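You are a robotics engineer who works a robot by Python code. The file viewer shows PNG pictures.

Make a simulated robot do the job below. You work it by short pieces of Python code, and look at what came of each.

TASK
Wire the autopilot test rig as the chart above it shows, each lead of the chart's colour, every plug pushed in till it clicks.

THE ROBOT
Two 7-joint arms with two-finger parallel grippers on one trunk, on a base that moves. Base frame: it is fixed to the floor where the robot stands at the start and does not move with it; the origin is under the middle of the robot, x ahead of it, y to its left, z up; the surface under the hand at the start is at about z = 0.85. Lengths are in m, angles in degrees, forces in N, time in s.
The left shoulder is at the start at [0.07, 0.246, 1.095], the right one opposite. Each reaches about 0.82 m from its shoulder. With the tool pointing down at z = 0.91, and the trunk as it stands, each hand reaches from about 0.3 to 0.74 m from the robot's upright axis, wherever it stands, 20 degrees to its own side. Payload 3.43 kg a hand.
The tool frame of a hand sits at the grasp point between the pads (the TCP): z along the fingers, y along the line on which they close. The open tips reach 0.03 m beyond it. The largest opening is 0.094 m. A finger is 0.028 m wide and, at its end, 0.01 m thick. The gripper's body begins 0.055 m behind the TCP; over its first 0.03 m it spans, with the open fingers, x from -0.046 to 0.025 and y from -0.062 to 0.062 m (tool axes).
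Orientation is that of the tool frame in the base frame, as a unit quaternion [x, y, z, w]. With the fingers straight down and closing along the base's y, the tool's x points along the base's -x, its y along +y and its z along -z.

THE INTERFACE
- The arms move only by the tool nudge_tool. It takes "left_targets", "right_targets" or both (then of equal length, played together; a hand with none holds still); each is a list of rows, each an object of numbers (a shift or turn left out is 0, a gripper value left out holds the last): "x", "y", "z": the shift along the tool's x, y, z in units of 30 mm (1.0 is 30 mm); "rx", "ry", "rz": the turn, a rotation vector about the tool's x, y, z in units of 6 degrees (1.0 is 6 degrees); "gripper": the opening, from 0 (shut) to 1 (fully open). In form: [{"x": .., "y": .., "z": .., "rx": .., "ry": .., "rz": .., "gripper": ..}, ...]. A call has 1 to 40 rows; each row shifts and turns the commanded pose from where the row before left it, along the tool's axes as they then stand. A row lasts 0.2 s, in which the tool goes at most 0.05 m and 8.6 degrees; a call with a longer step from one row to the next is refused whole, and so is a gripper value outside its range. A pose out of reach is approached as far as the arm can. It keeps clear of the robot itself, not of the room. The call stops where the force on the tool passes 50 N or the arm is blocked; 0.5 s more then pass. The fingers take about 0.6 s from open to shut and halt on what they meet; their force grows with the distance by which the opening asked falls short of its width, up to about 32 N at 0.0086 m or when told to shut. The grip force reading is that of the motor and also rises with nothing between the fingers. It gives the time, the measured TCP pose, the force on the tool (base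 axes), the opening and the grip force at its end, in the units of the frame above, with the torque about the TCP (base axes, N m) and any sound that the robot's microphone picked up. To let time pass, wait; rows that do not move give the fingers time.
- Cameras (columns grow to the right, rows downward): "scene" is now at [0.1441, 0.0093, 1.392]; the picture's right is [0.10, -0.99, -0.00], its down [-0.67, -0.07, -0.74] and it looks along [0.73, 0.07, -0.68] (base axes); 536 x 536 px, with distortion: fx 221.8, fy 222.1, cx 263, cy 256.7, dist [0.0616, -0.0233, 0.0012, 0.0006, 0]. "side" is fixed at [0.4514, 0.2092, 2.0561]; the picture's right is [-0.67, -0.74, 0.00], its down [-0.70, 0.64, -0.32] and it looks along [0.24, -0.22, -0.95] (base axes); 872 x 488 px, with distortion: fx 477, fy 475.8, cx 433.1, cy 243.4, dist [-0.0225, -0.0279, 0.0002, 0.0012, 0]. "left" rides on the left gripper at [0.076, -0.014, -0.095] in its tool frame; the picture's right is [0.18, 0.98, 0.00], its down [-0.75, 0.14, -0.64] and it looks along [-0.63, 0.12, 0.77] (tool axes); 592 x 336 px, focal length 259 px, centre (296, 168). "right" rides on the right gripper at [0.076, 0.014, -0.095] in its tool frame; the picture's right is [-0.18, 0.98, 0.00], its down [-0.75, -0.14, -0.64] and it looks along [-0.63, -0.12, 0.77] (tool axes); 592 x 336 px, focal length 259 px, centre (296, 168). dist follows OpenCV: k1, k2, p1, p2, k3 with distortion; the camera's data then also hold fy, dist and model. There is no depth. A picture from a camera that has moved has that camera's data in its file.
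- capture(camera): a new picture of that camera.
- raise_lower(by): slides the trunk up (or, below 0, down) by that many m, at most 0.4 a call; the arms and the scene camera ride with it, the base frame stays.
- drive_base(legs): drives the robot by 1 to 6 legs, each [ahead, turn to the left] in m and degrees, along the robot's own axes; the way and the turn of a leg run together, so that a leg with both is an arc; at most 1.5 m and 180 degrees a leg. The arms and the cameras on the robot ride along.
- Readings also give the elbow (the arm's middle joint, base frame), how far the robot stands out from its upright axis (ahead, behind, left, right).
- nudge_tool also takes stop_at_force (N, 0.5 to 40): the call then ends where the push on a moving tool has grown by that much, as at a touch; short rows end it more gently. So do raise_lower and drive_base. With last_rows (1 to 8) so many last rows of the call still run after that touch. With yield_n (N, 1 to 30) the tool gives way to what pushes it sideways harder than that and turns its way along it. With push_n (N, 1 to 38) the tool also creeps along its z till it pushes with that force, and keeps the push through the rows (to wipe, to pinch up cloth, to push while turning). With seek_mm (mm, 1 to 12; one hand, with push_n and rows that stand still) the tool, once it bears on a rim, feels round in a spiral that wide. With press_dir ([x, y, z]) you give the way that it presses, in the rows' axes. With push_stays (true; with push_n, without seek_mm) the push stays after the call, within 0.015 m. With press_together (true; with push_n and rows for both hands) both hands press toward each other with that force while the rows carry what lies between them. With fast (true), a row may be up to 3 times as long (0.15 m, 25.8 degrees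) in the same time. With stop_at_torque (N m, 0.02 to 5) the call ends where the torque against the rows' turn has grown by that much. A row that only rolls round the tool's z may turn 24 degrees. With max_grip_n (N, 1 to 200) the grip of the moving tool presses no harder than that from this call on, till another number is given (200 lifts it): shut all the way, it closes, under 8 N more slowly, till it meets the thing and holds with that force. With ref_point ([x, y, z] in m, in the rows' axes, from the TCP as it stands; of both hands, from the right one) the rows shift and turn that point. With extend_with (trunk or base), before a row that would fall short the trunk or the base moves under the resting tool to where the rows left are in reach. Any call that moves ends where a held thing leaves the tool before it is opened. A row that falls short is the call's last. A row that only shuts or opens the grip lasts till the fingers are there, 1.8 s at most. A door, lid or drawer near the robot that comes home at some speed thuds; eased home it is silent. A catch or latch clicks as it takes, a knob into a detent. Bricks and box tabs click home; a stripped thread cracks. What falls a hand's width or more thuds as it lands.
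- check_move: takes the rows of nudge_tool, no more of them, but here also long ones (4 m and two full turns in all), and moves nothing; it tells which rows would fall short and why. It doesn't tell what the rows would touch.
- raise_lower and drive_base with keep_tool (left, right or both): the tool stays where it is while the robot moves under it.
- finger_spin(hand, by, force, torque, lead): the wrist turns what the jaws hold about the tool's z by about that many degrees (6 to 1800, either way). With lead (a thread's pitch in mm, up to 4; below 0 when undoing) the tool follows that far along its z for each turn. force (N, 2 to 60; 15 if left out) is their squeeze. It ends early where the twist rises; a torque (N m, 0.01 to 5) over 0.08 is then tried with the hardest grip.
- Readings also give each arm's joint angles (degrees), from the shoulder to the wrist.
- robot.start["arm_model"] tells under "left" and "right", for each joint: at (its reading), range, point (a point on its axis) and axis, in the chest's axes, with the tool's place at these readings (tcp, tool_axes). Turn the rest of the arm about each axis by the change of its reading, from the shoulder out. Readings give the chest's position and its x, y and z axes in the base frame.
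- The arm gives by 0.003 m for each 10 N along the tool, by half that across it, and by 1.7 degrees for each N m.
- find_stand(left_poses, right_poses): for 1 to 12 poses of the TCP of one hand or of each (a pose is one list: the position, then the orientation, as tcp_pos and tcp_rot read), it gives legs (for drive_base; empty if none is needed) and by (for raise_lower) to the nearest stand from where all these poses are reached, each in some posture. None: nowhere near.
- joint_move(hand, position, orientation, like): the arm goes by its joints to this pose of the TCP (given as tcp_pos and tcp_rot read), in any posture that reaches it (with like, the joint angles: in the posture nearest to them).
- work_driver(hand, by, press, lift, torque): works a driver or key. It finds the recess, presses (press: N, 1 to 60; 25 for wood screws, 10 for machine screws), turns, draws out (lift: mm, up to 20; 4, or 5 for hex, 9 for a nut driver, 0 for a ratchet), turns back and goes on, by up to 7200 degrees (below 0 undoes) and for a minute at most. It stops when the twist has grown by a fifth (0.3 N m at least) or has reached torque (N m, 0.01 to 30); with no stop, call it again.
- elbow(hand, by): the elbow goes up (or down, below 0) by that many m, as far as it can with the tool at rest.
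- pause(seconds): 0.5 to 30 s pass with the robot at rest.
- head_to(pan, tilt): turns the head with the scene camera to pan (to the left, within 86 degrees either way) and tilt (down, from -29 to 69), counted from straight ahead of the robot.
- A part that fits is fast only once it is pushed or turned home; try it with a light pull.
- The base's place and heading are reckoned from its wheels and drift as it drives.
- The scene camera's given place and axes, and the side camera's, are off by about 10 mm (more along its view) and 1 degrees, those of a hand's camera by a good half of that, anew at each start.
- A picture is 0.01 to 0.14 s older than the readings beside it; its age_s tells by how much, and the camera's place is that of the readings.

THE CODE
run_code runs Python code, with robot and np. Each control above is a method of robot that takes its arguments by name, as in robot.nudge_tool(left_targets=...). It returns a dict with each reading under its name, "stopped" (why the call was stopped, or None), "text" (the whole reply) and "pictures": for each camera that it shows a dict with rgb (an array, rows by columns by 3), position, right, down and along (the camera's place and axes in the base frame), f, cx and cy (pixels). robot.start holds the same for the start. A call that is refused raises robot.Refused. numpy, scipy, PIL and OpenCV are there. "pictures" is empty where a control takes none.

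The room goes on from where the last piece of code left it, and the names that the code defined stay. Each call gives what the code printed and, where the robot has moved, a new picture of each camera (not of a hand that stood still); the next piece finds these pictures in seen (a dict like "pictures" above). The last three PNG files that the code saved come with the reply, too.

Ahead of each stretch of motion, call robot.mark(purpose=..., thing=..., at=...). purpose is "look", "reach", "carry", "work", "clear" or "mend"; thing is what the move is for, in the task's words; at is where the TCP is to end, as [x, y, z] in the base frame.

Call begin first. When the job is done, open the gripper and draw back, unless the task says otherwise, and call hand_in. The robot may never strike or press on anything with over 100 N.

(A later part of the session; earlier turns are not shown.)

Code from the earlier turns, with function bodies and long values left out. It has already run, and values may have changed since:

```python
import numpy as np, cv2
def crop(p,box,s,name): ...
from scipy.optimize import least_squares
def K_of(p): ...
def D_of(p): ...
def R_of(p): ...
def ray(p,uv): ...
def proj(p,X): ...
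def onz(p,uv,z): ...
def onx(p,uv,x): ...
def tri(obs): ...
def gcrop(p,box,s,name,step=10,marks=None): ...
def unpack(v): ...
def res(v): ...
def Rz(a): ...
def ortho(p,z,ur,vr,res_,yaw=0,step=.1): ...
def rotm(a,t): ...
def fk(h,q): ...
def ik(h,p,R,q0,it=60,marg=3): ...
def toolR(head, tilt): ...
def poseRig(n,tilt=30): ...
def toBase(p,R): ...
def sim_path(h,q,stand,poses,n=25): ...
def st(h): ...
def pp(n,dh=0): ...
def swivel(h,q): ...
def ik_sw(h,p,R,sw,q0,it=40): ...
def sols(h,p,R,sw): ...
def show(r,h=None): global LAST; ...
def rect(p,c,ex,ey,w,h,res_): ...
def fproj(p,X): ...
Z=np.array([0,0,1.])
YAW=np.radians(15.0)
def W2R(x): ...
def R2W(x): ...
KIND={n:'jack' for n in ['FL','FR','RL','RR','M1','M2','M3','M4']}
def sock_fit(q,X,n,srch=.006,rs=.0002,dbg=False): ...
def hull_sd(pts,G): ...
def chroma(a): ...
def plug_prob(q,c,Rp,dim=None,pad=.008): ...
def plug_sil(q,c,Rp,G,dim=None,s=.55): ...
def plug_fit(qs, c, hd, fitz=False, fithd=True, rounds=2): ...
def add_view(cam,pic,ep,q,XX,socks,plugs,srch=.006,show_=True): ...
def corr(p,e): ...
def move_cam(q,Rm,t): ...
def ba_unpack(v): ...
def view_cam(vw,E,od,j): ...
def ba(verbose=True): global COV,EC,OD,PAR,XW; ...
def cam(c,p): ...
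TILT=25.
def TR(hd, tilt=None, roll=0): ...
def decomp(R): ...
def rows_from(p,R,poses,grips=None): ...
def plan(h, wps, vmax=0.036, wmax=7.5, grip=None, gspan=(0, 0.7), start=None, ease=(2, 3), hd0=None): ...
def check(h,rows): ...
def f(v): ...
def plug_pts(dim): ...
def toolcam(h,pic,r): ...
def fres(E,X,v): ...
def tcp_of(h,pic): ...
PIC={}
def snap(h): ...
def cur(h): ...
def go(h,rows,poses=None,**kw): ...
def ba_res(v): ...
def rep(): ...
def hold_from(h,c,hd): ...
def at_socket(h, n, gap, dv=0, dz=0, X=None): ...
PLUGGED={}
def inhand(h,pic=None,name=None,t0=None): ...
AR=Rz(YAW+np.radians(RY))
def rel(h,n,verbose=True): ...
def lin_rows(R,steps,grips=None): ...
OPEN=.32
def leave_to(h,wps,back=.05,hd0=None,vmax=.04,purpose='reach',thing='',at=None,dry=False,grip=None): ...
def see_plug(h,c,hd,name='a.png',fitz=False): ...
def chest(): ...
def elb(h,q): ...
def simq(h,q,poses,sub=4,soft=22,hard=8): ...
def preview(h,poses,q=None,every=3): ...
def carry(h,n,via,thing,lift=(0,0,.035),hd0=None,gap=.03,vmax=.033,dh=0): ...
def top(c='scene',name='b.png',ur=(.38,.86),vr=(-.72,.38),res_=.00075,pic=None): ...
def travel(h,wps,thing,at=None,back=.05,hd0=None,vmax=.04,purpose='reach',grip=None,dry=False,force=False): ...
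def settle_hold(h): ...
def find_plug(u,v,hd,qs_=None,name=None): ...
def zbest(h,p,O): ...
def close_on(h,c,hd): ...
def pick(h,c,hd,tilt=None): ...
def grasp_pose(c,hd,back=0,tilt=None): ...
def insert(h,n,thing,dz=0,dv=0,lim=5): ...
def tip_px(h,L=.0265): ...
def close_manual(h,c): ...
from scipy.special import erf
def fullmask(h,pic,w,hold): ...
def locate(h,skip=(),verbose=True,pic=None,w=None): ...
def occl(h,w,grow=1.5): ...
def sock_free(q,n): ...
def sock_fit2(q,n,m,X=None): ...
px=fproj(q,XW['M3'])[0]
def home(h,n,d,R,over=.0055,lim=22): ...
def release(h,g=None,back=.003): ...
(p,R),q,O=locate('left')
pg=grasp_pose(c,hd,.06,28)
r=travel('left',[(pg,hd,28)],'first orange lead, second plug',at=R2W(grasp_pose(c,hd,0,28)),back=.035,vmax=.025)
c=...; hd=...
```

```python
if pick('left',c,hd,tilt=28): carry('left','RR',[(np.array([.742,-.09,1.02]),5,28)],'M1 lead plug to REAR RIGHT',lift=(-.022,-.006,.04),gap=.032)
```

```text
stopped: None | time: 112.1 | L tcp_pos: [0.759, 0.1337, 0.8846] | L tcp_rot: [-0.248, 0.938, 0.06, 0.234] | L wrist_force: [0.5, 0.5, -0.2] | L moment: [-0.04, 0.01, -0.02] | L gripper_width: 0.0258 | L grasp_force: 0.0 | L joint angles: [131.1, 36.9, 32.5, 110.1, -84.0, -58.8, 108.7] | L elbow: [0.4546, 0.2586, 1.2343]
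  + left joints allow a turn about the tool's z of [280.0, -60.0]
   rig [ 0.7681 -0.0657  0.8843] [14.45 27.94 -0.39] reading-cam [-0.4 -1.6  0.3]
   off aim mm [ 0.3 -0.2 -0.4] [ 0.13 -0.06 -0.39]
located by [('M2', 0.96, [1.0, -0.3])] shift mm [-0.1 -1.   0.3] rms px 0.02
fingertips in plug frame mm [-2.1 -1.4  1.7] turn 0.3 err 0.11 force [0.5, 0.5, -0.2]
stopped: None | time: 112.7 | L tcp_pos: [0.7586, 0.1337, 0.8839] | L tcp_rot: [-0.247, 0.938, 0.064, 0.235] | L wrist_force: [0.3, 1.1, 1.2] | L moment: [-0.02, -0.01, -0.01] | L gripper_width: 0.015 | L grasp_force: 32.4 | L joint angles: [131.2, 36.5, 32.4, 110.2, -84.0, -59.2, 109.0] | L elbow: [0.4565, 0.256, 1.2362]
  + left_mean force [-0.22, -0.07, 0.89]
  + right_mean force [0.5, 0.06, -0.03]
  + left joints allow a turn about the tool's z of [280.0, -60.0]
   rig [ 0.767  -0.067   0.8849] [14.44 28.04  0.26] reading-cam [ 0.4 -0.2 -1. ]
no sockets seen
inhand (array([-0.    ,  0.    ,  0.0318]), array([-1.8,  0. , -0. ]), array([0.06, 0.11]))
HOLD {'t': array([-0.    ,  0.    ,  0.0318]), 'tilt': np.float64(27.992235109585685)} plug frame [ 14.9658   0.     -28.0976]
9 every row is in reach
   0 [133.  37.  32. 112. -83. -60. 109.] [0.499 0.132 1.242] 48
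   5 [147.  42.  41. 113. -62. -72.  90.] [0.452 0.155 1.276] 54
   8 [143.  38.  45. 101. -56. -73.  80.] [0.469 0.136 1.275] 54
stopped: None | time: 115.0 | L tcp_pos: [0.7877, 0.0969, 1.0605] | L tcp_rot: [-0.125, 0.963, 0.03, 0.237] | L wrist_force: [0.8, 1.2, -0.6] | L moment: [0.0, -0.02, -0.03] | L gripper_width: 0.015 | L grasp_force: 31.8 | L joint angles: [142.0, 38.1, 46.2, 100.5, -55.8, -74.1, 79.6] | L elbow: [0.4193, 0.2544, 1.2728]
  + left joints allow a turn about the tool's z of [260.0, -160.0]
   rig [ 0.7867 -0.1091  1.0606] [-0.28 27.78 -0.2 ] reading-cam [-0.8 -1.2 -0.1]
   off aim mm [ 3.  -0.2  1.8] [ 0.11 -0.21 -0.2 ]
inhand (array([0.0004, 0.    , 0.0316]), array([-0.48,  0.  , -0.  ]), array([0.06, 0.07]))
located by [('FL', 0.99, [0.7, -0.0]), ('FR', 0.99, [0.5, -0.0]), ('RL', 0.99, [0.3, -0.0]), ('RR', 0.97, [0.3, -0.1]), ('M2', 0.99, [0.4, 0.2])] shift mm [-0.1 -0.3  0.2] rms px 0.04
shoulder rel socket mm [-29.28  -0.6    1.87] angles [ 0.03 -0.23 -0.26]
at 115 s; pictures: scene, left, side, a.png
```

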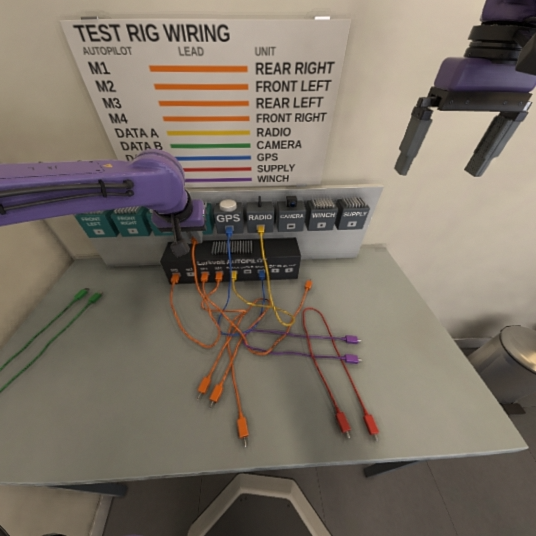

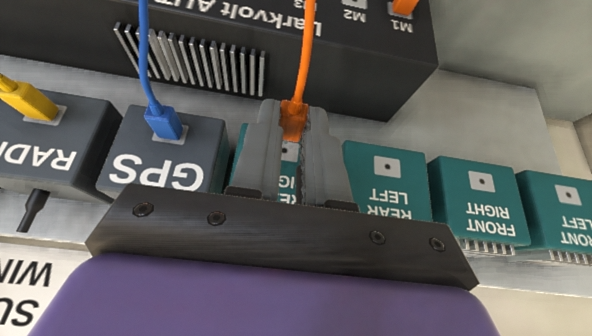

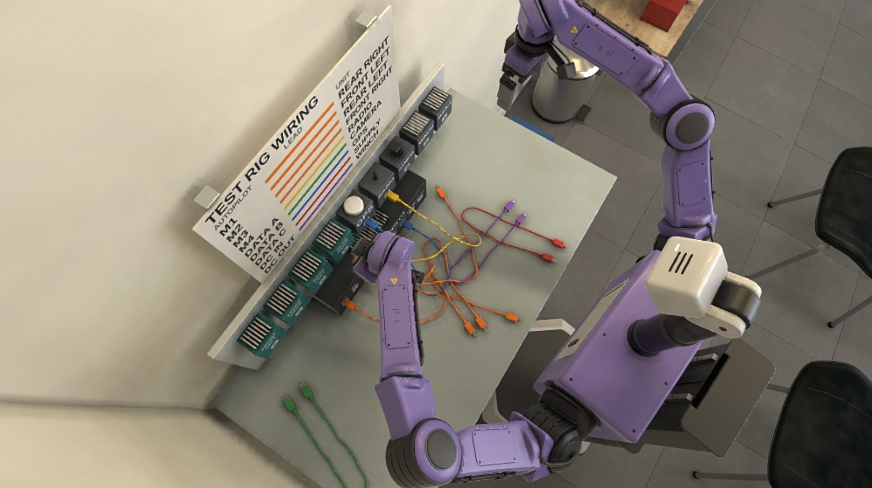

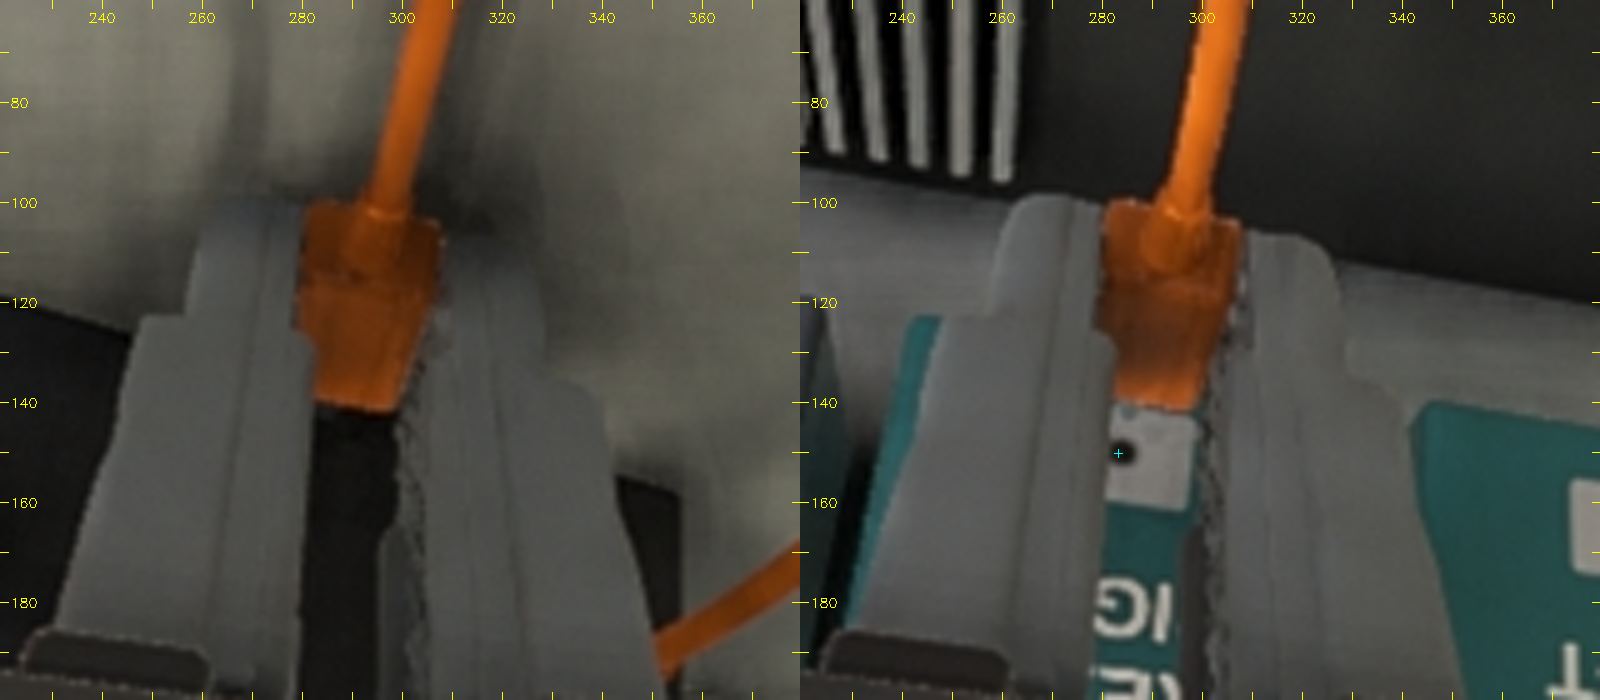

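```python
settle_hold('left')
ok=insert('left','RR','M1 lead plug into REAR RIGHT',dz=.0002)
qs=top(); qd=top('side','c.png')
```

```text
stopped: None | time: 117.5 | L tcp_pos: [0.8082, 0.1048, 1.0579] | L tcp_rot: [-0.121, 0.962, 0.032, 0.242] | L wrist_force: [-3.1, -2.4, 1.3] | L moment: [-0.08, 0.0, -0.06] | L gripper_width: 0.015 | L grasp_force: 31.9 | L joint angles: [139.4, 36.2, 46.4, 95.7, -56.0, -72.8, 76.5] | L elbow: [0.4336, 0.2469, 1.2677]
  + left joints allow a turn about the tool's z of [260.0, -160.0]
   rig [ 0.8082 -0.1088  1.0583] [-0.64 28.3   0.08] reading-cam [-0.4  0.8 -0.4]
located by [('FR', 0.99, [-0.5, -0.2]), ('RL', 1.0, [-0.3, -0.3])] shift mm [-0.   0.3  0.2] rms px 0.06
shoulder rel socket mm [-7.73  0.58 -0.23] angles [-0.24  0.32  0.09]
inhand (array([0.0001, 0.    , 0.0318]), array([0.14, 0.  , 0.  ]), array([-0.01, -0.  ]))
stopped: None | time: 119.8 | L tcp_pos: [0.8165, 0.1051, 1.0576] | L tcp_rot: [-0.122, 0.963, 0.032, 0.238] | L wrist_force: [-10.1, -2.7, -0.3] | L moment: [-0.09, 0.29, -0.03] | L gripper_width: 0.015 | L grasp_force: 32.3 | L joint angles: [138.0, 35.0, 46.6, 92.7, -54.7, -73.0, 74.7] | L elbow: [0.4382, 0.2439, 1.2672]
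  + left joints allow a turn about the tool's z of [260.0, -160.0]
  + heard snap
   rig [ 0.8145 -0.1096  1.0586] [-0.62 27.78  0.09] reading-cam [ 1.3 -0.2 -1. ]
located by [('FR', 0.99, [1.3, -1.5]), ('RL', 0.99, [0.3, -1.5])] shift mm [1.4 0.6 0.6] rms px 0.06
shoulder rel socket mm [-0.21  0.07  0.27] angles [-0.29 -0.19  0.1 ]
inhand (array([0.0001, 0.    , 0.0318]), array([0.13, 0.  , 0.  ]), array([-0.02, -0.02]))
CLICKED
at 120 s; pictures: scene, left, side, a.png, b.png, c.png
```

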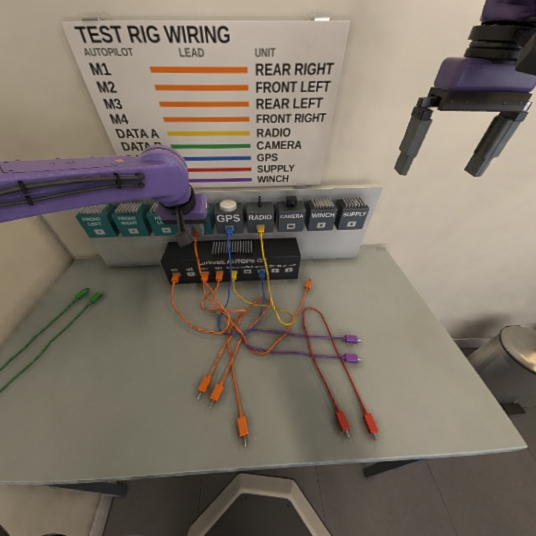

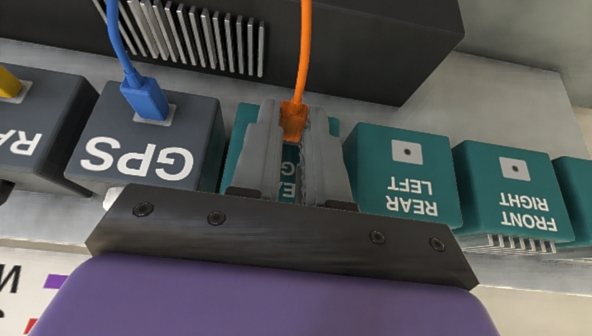

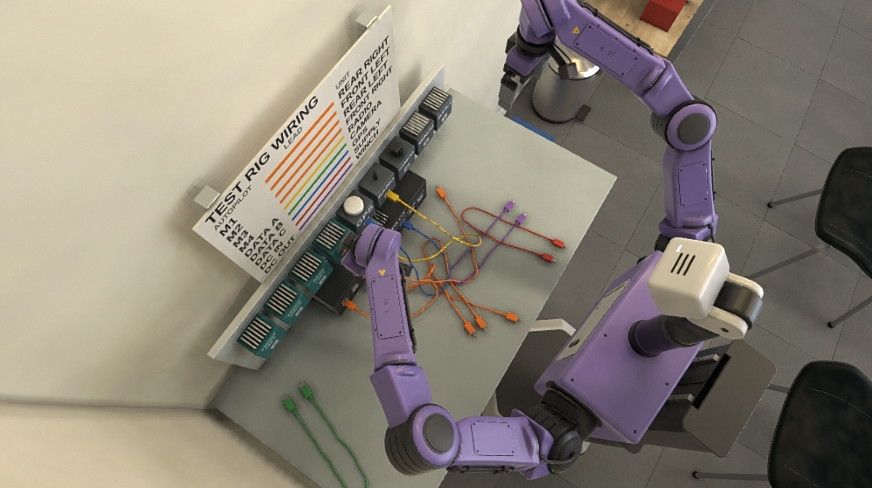

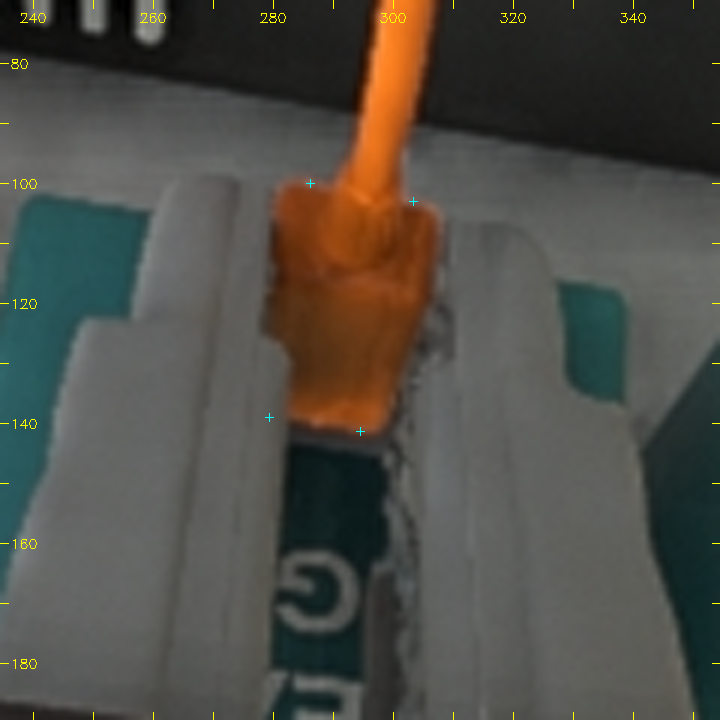

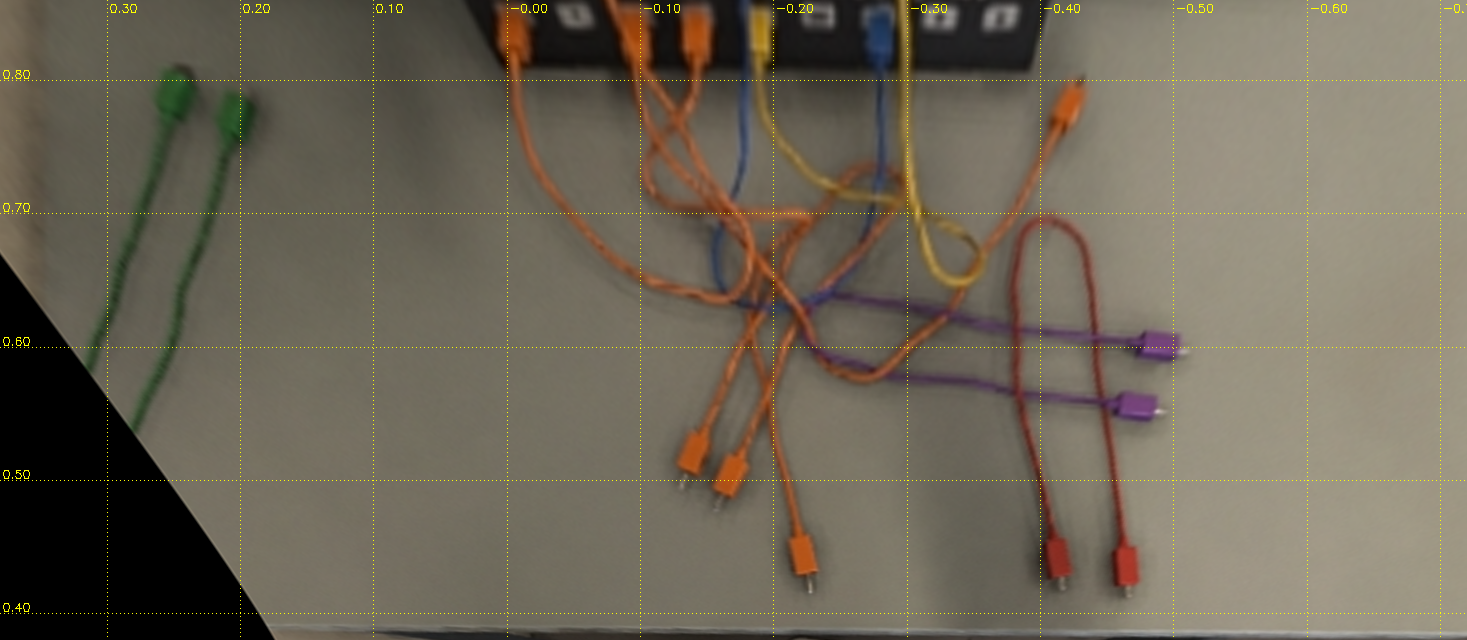

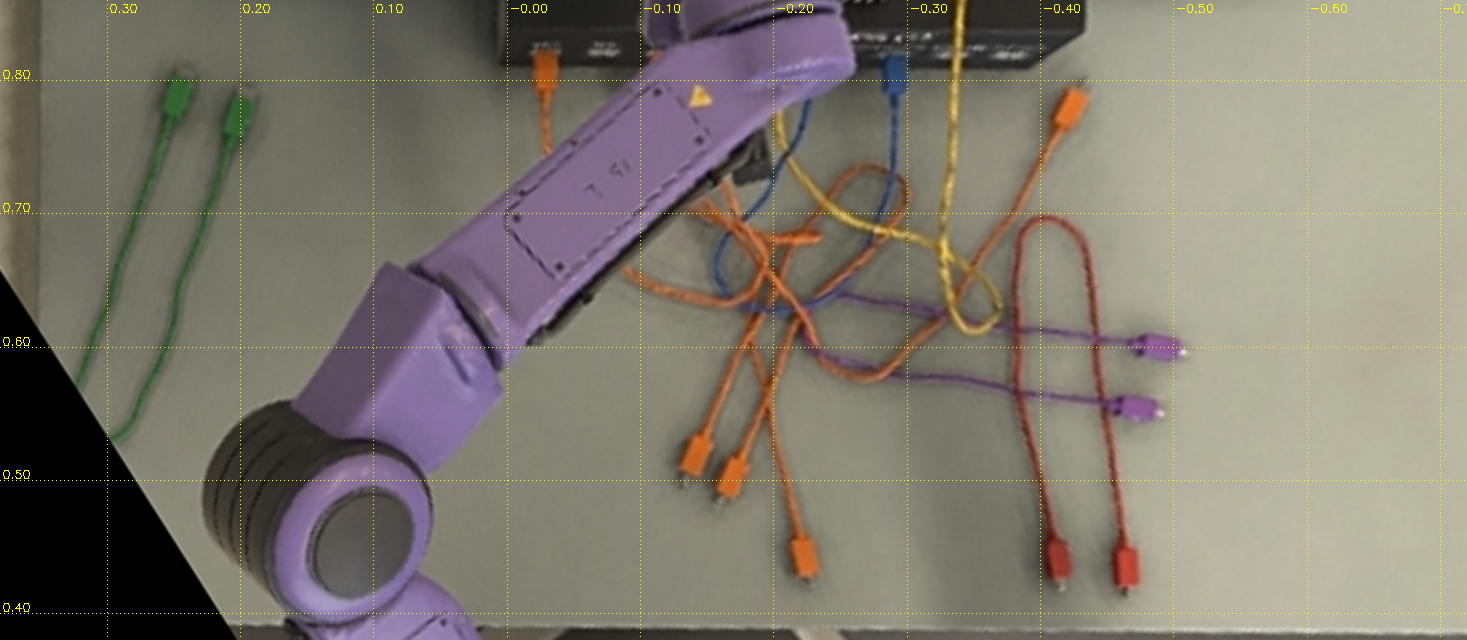

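```python
gcrop(seen['scene'],(185,270,335,410),9,'a.png'); gcrop(seen['side'],(400,200,530,335),10,'b.png')
```

```text
at 120 s; pictures: a.png, b.png
```

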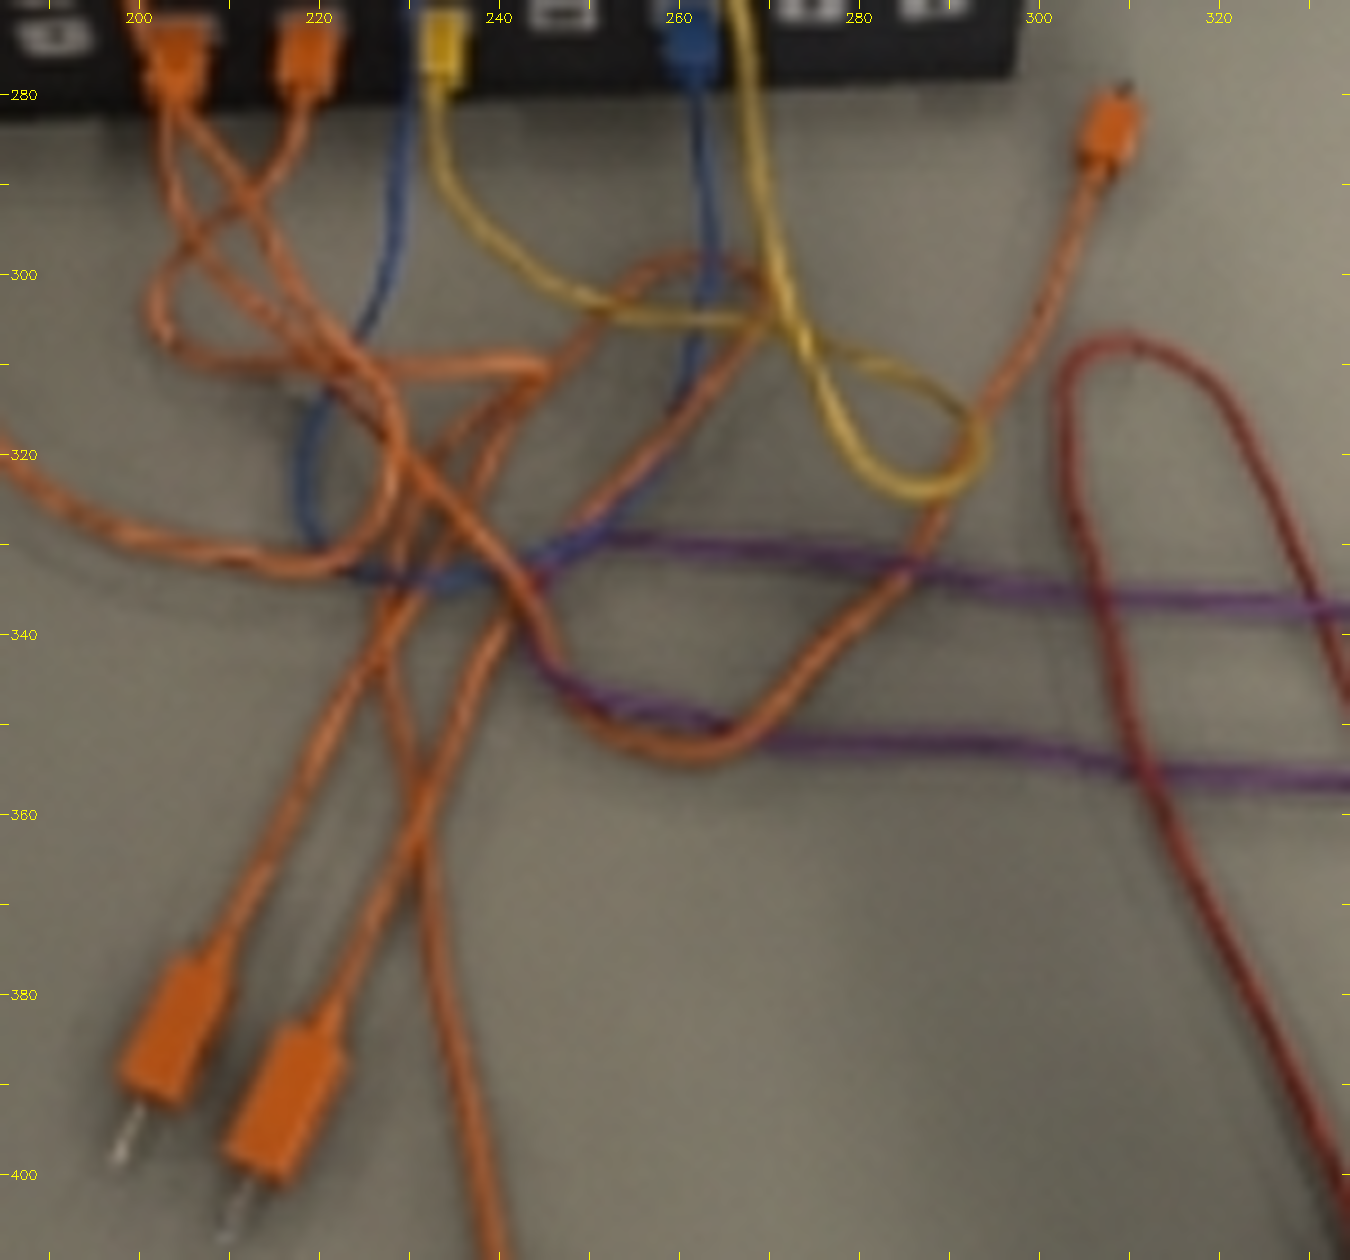

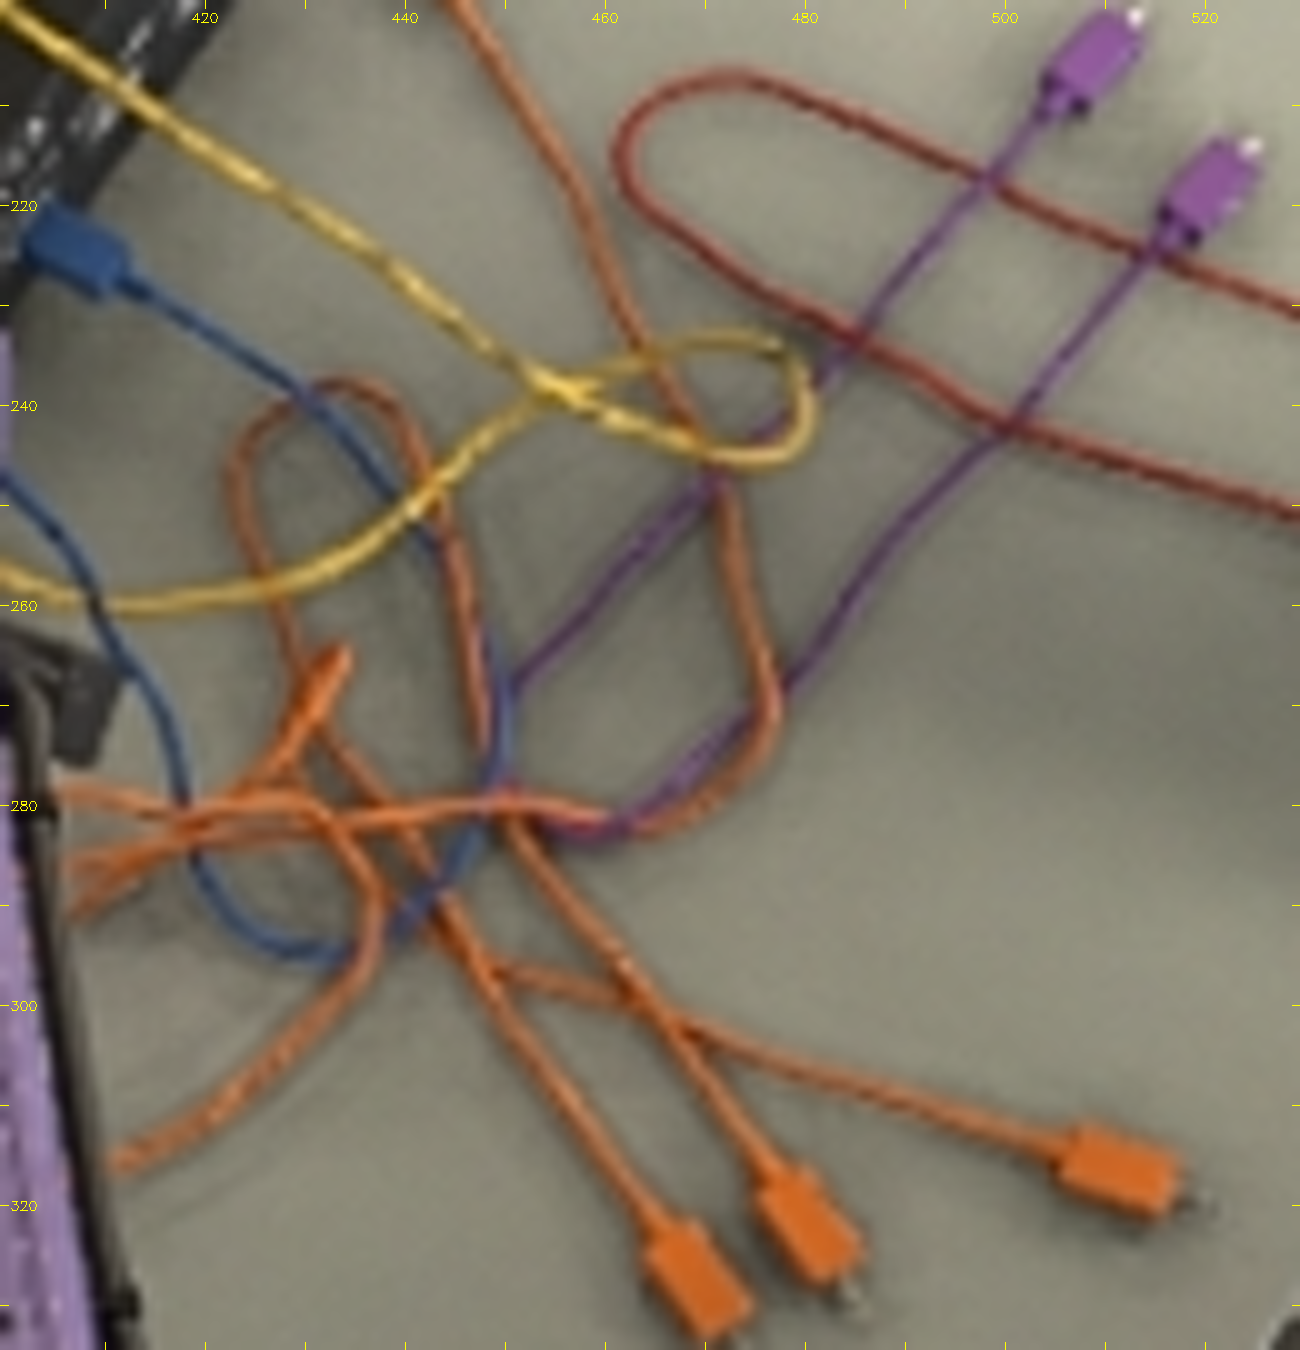

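```python
c,hd=find_plug(.519,-.141,157); c_2,hd_2=find_plug(.502,-.1685,151); hd-=360
pg=grasp_pose(c,hd,.06); print(pg)
release('left',.26)
wps=[(np.array([.70,-.10,1.12]),-50,22),(np.array([.59,-.14,1.08]),-135,22),(pg,hd,TILT)]
r=travel('left',wps,'fourth orange lead plug',at=R2W(grasp_pose(c,hd)),hd0=0,back=.04)
if r: c,hd=see_plug('left',c,hd)
```

```text
plug [ 0.5192 -0.1412  0.8564] 157.9 0.077
plug [ 0.5028 -0.1677  0.8564] 155.0 0.082
[ 0.5571 -0.1565  0.9392]
stopped: None | time: 120.7 | L tcp_pos: [0.8169, 0.1073, 1.0559] | L tcp_rot: [-0.121, 0.962, 0.032, 0.242] | L wrist_force: [0.1, 0.2, 0.1] | L moment: [0.03, 0.0, 0.02] | L gripper_width: 0.0247 | L grasp_force: 0.0 | L joint angles: [138.3, 35.4, 46.3, 93.4, -55.7, -72.3, 75.0] | L elbow: [0.4395, 0.2433, 1.2684]
  + left joints allow a turn about the tool's z of [260.0, -160.0]
31 every row is in reach
   0 [140.  36.  47.  94. -54. -74.  75.] [0.48  0.124 1.272] 54
   5 [147.  50.  54. 105. -41. -85.  50.] [0.441 0.185 1.255] 68
   10 [142.  59.  63. 109. -28. -93.  17.] [0.435 0.213 1.223] 77
   15 [ 136.   60.   69.  112.  -16. -100.  -12.] [0.445 0.213 1.21 ] 79
   20 [ 128.   54.   74.  112.   -8. -109.  -38.] [0.472 0.193 1.206] 78
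   25 [ 116.   48.   77.  114.  -11. -116.  -64.] [0.509 0.164 1.182] 78
   30 [ 104.   42.   78.  114.  -20. -120.  -82.] [0.538 0.134 1.147] 79
stopped: None | time: 127.4 | L tcp_pos: [0.5778, -0.0074, 0.9393] | L tcp_rot: [0.974, -0.061, -0.216, -0.014] | L wrist_force: [0.8, -0.1, 0.0] | L moment: [-0.04, 0.02, 0.02] | L gripper_width: 0.0247 | L grasp_force: 0.1 | L joint angles: [104.8, 41.3, 77.5, 113.7, -19.2, -119.8, -82.3] | L elbow: [0.4842, 0.2675, 1.1482]
  + left joints allow a turn about the tool's z of [130.0, -310.0]
   rig [ 0.555  -0.1558  0.94  ] [157.95  24.98   0.  ] reading-cam [ 1.2 -0.9 -0.7]
   off aim mm [-2.1  0.7  0.8] [ 0.03 -0.02  0.  ]
no sockets seen
plug [ 0.5191 -0.1406  0.8564] -202.8 err 0.065 moved mm [-0.2  0.6  0. ]
at 127 s; pictures: scene, left, side, a.png
```

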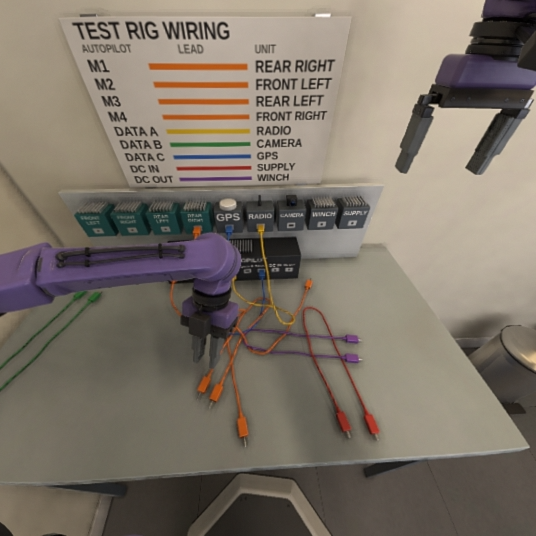

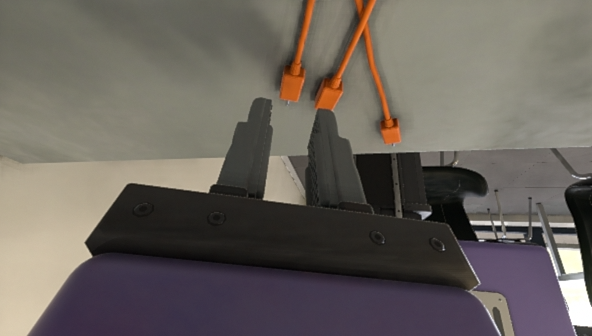

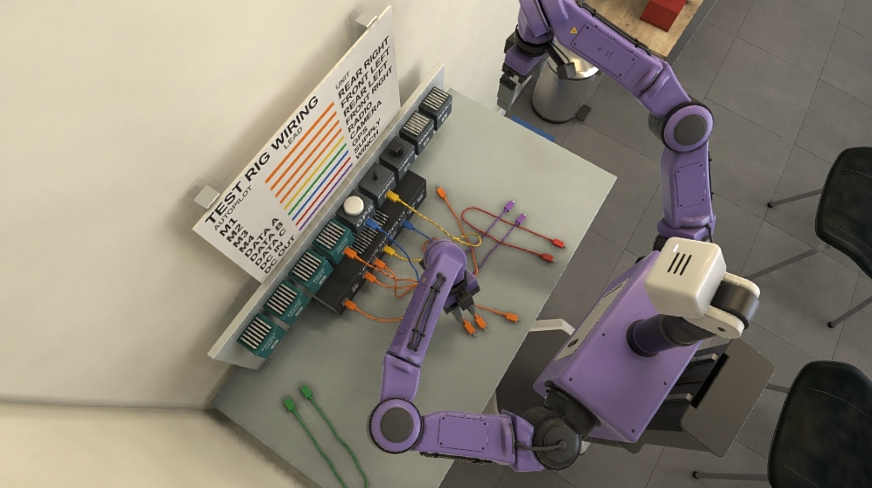

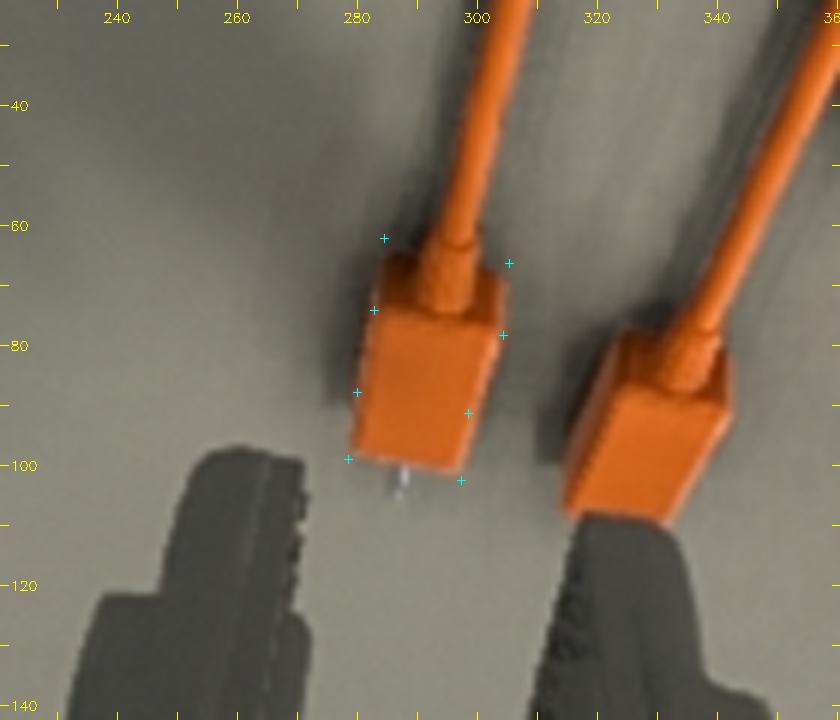

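```python
cs=c+Rz(YAW+np.radians(hd))@[0,-.0008,0]
ok=pick('left',cs,hd)
if ok: carry('left','M2',[(np.array([.545,-.14,.975]),-150,TILT),(np.array([.60,-.10,1.0]),-80,TILT),(np.array([.69,-.055,.965]),-18,TILT)],'fourth orange lead plug to M2',lift=(.003,0,.04),hd0=hd,gap=.032,dh=6)
```

```text
stopped: None | time: 129.0 | L tcp_pos: [0.5557, -0.0045, 0.8853] | L tcp_rot: [0.974, -0.066, -0.217, -0.015] | L wrist_force: [-0.1, 0.5, -0.5] | L moment: [0.0, 0.02, -0.01] | L gripper_width: 0.0247 | L grasp_force: 0.1 | L joint angles: [96.2, 43.7, 77.0, 118.4, -30.9, -114.2, -83.7] | L elbow: [0.4814, 0.2763, 1.1131]
  + left joints allow a turn about the tool's z of [130.0, -330.0]
   rig [ 0.5367 -0.1476  0.8855] [157.4   25.09   0.01] reading-cam [-1.1 -0.6 -0.2]
   off aim mm [ 3.1 -1.7  0.7] [0.2  0.09 0.01]
no sockets seen
fingertips in plug frame mm [-4.1 -0.1  1.8] turn 1.3 err 0.11 force [-0.1, 0.5, -0.5]
stopped: None | time: 129.6 | L tcp_pos: [0.5557, -0.0045, 0.885] | L tcp_rot: [0.974, -0.066, -0.217, -0.015] | L wrist_force: [0.3, 0.3, 0.7] | L moment: [0.03, 0.0, 0.04] | L gripper_width: 0.0147 | L grasp_force: 32.4 | L joint angles: [96.2, 43.7, 77.0, 118.3, -31.0, -114.1, -83.8] | L elbow: [0.4814, 0.2763, 1.1131]
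  + left_mean force [-0.01, 0.08, 0.21]
  + right_mean force [0.17, 0.07, -0.41]
  + left joints allow a turn about the tool's z of [130.0, -330.0]
   rig [ 0.5367 -0.1476  0.8852] [157.41  25.09   0.01] reading-cam [-1.1 -0.6 -0.2]
no sockets seen
inhand (array([-0.004 ,  0.    ,  0.0337]), array([1.15, 0.  , 0.  ]), array([-0.07, -0.06]))
HOLD {'t': array([-0.004 ,  0.    ,  0.0337]), 'tilt': np.float64(25.0873867963774)} plug frame [ 17.9235   0.     -28.8522]
30 every row is in reach
   0 [  98.   44.   77.  119.  -28. -115.  -82.] [0.536 0.147 1.121] 82
   5 [ 109.   54.   77.  121.  -20. -107.  -61.] [0.502 0.187 1.152] 81
   10 [115.  65.  75. 127. -26. -94. -36.] [0.457 0.229 1.15 ] 83
   15 [121.  75.  73. 131. -38. -86.  -7.] [0.417 0.256 1.139] 86
   20 [124.  79.  69. 133. -55. -83.  29.] [0.399 0.266 1.131] 88
   25 [122.  73.  64. 128. -73. -83.  69.] [0.424 0.252 1.143] 83
   29 [116.  58.  61. 116. -82. -79.  90.] [0.481 0.207 1.158] 75
stopped: None | time: 136.0 | L tcp_pos: [0.7358, 0.1297, 0.9217] | L tcp_rot: [-0.124, 0.968, 0.026, 0.215] | L wrist_force: [0.4, 0.3, 0.4] | L moment: [0.01, 0.0, -0.01] | L gripper_width: 0.0148 | L grasp_force: 32.4 | L joint angles: [115.5, 58.9, 60.8, 115.7, -82.2, -79.2, 90.0] | L elbow: [0.4098, 0.3268, 1.1595]
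  + left joints allow a turn about the tool's z of [260.0, -80.0]
   rig [ 0.7444 -0.065   0.9224] [-0.54 24.86 -0.1 ] reading-cam [-0.1 -0.2 -0.7]
   off aim mm [-1.6  1.6 -0.7] [-0.16 -0.23 -0.1 ]
inhand (array([-0.0042,  0.    ,  0.0338]), array([ 0.24,  0.  , -0.  ]), array([-0.06, -0.06]))
located by [('M2', 0.97, [-0.3, 0.0]), ('DB', 0.99, [-0.7, -0.2])] shift mm [ 0.3  0.3 -0.2] rms px 0.03
shoulder rel socket mm [-33.48   1.75  -0.96] angles [-0.11 -0.22 -0.14]
at 136 s; pictures: scene, left, side, a.png
```

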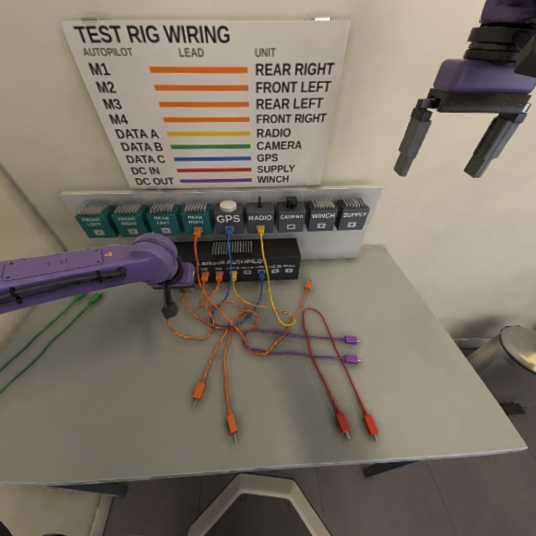

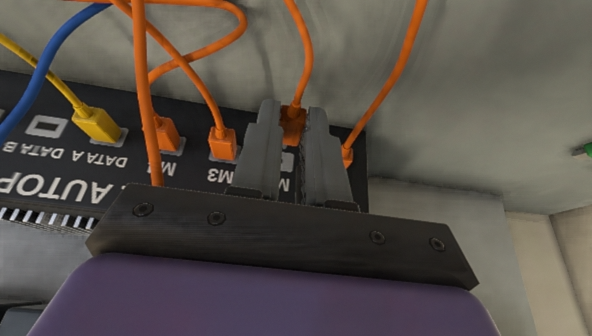

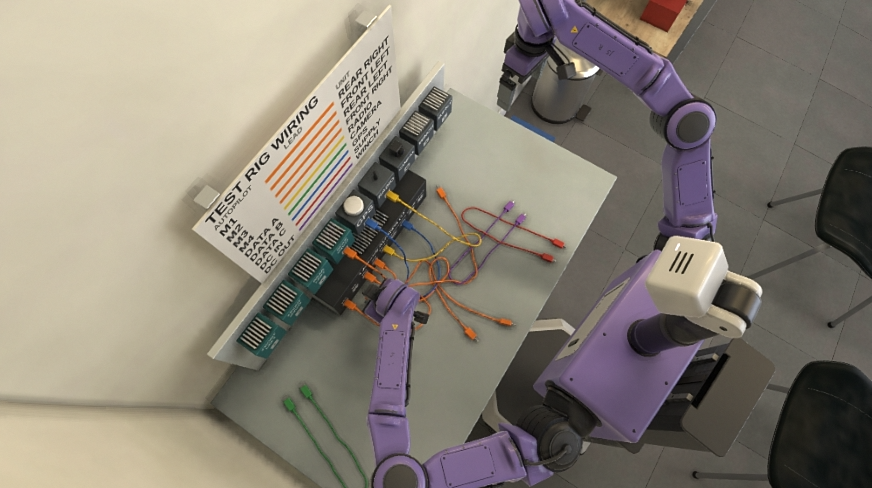

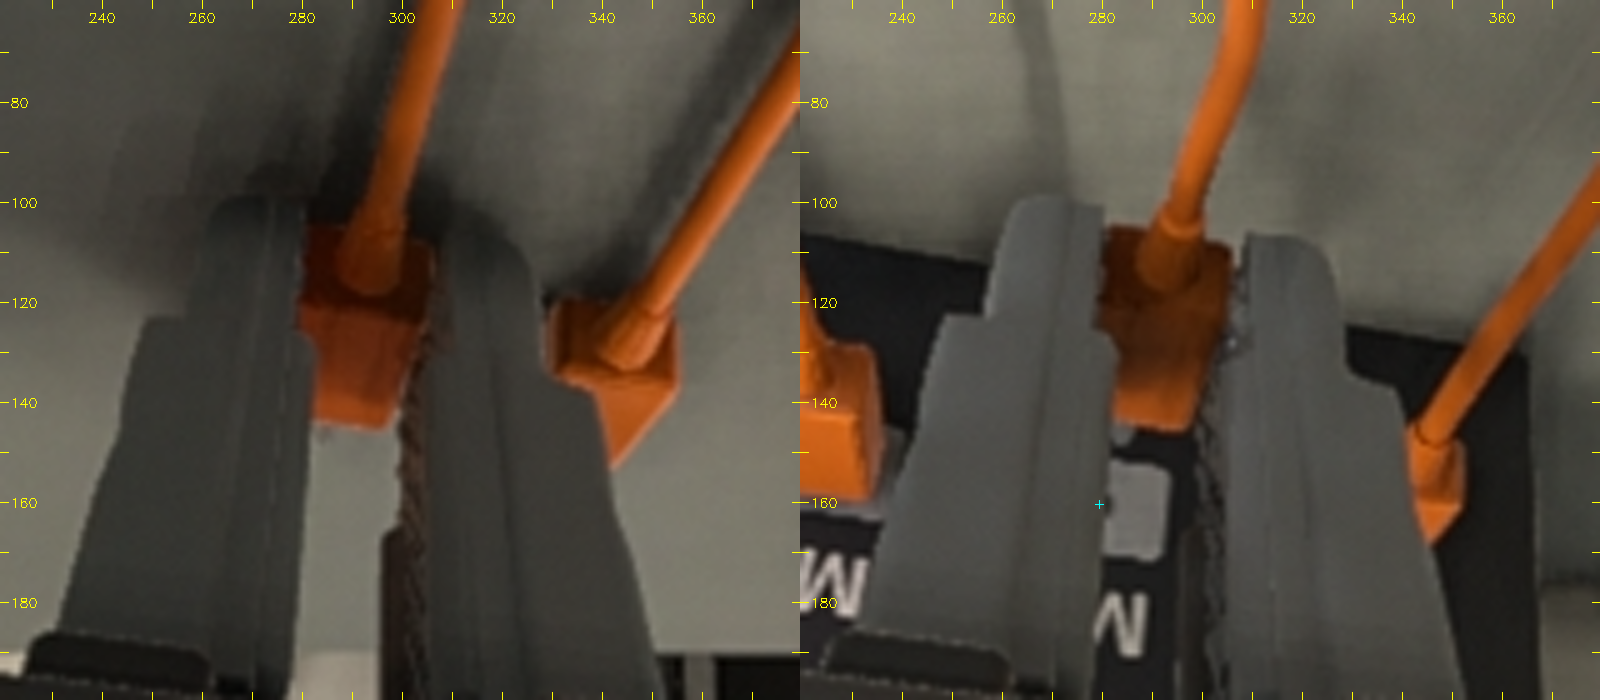

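```python
settle_hold('left')
ok=insert('left','M2','fourth orange lead plug into M2')
qs=top(); qd=top('side','c.png')
```

```text
stopped: stopped in row 9 (left hand): the force on the tool changed by as much as was asked; the commanded pose now lies on the row's line, as far along as the tool got | time: 138.3 | L tcp_pos: [0.7583, 0.1329, 0.9229] | L tcp_rot: [-0.125, 0.968, 0.028, 0.214] | L wrist_force: [-0.2, 3.2, -2.7] | L moment: [0.03, 0.1, 0.08] | L gripper_width: 0.0146 | L grasp_force: 31.8 | L joint angles: [114.8, 55.6, 60.8, 110.3, -80.9, -77.6, 87.3] | L elbow: [0.4227, 0.3153, 1.1604]
  + left joints allow a turn about the tool's z of [260.0, -80.0]
  + stopped in row 9 (left hand) the force on the tool changed by as much as was asked; the commanded pose now lies on the row's line, as far along as the tool got
   rig [ 0.7675 -0.0666  0.9241] [-0.29 24.87 -0.05] reading-cam [-0.7 -1.2 -1.2]
located by [('DB', 0.99, [-0.3, 0.7])] shift mm [-0.   0.2 -0.7] rms px 0.01
shoulder rel socket mm [-10.58   0.3    0.22] angles [ 0.13 -0.21 -0.03]
inhand (array([-0.0036,  0.    ,  0.0336]), array([-0.51,  0.  , -0.  ]), array([0.13, 0.12]))
NOT IN
at 138 s; pictures: scene, left, side, b.png, c.png
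```

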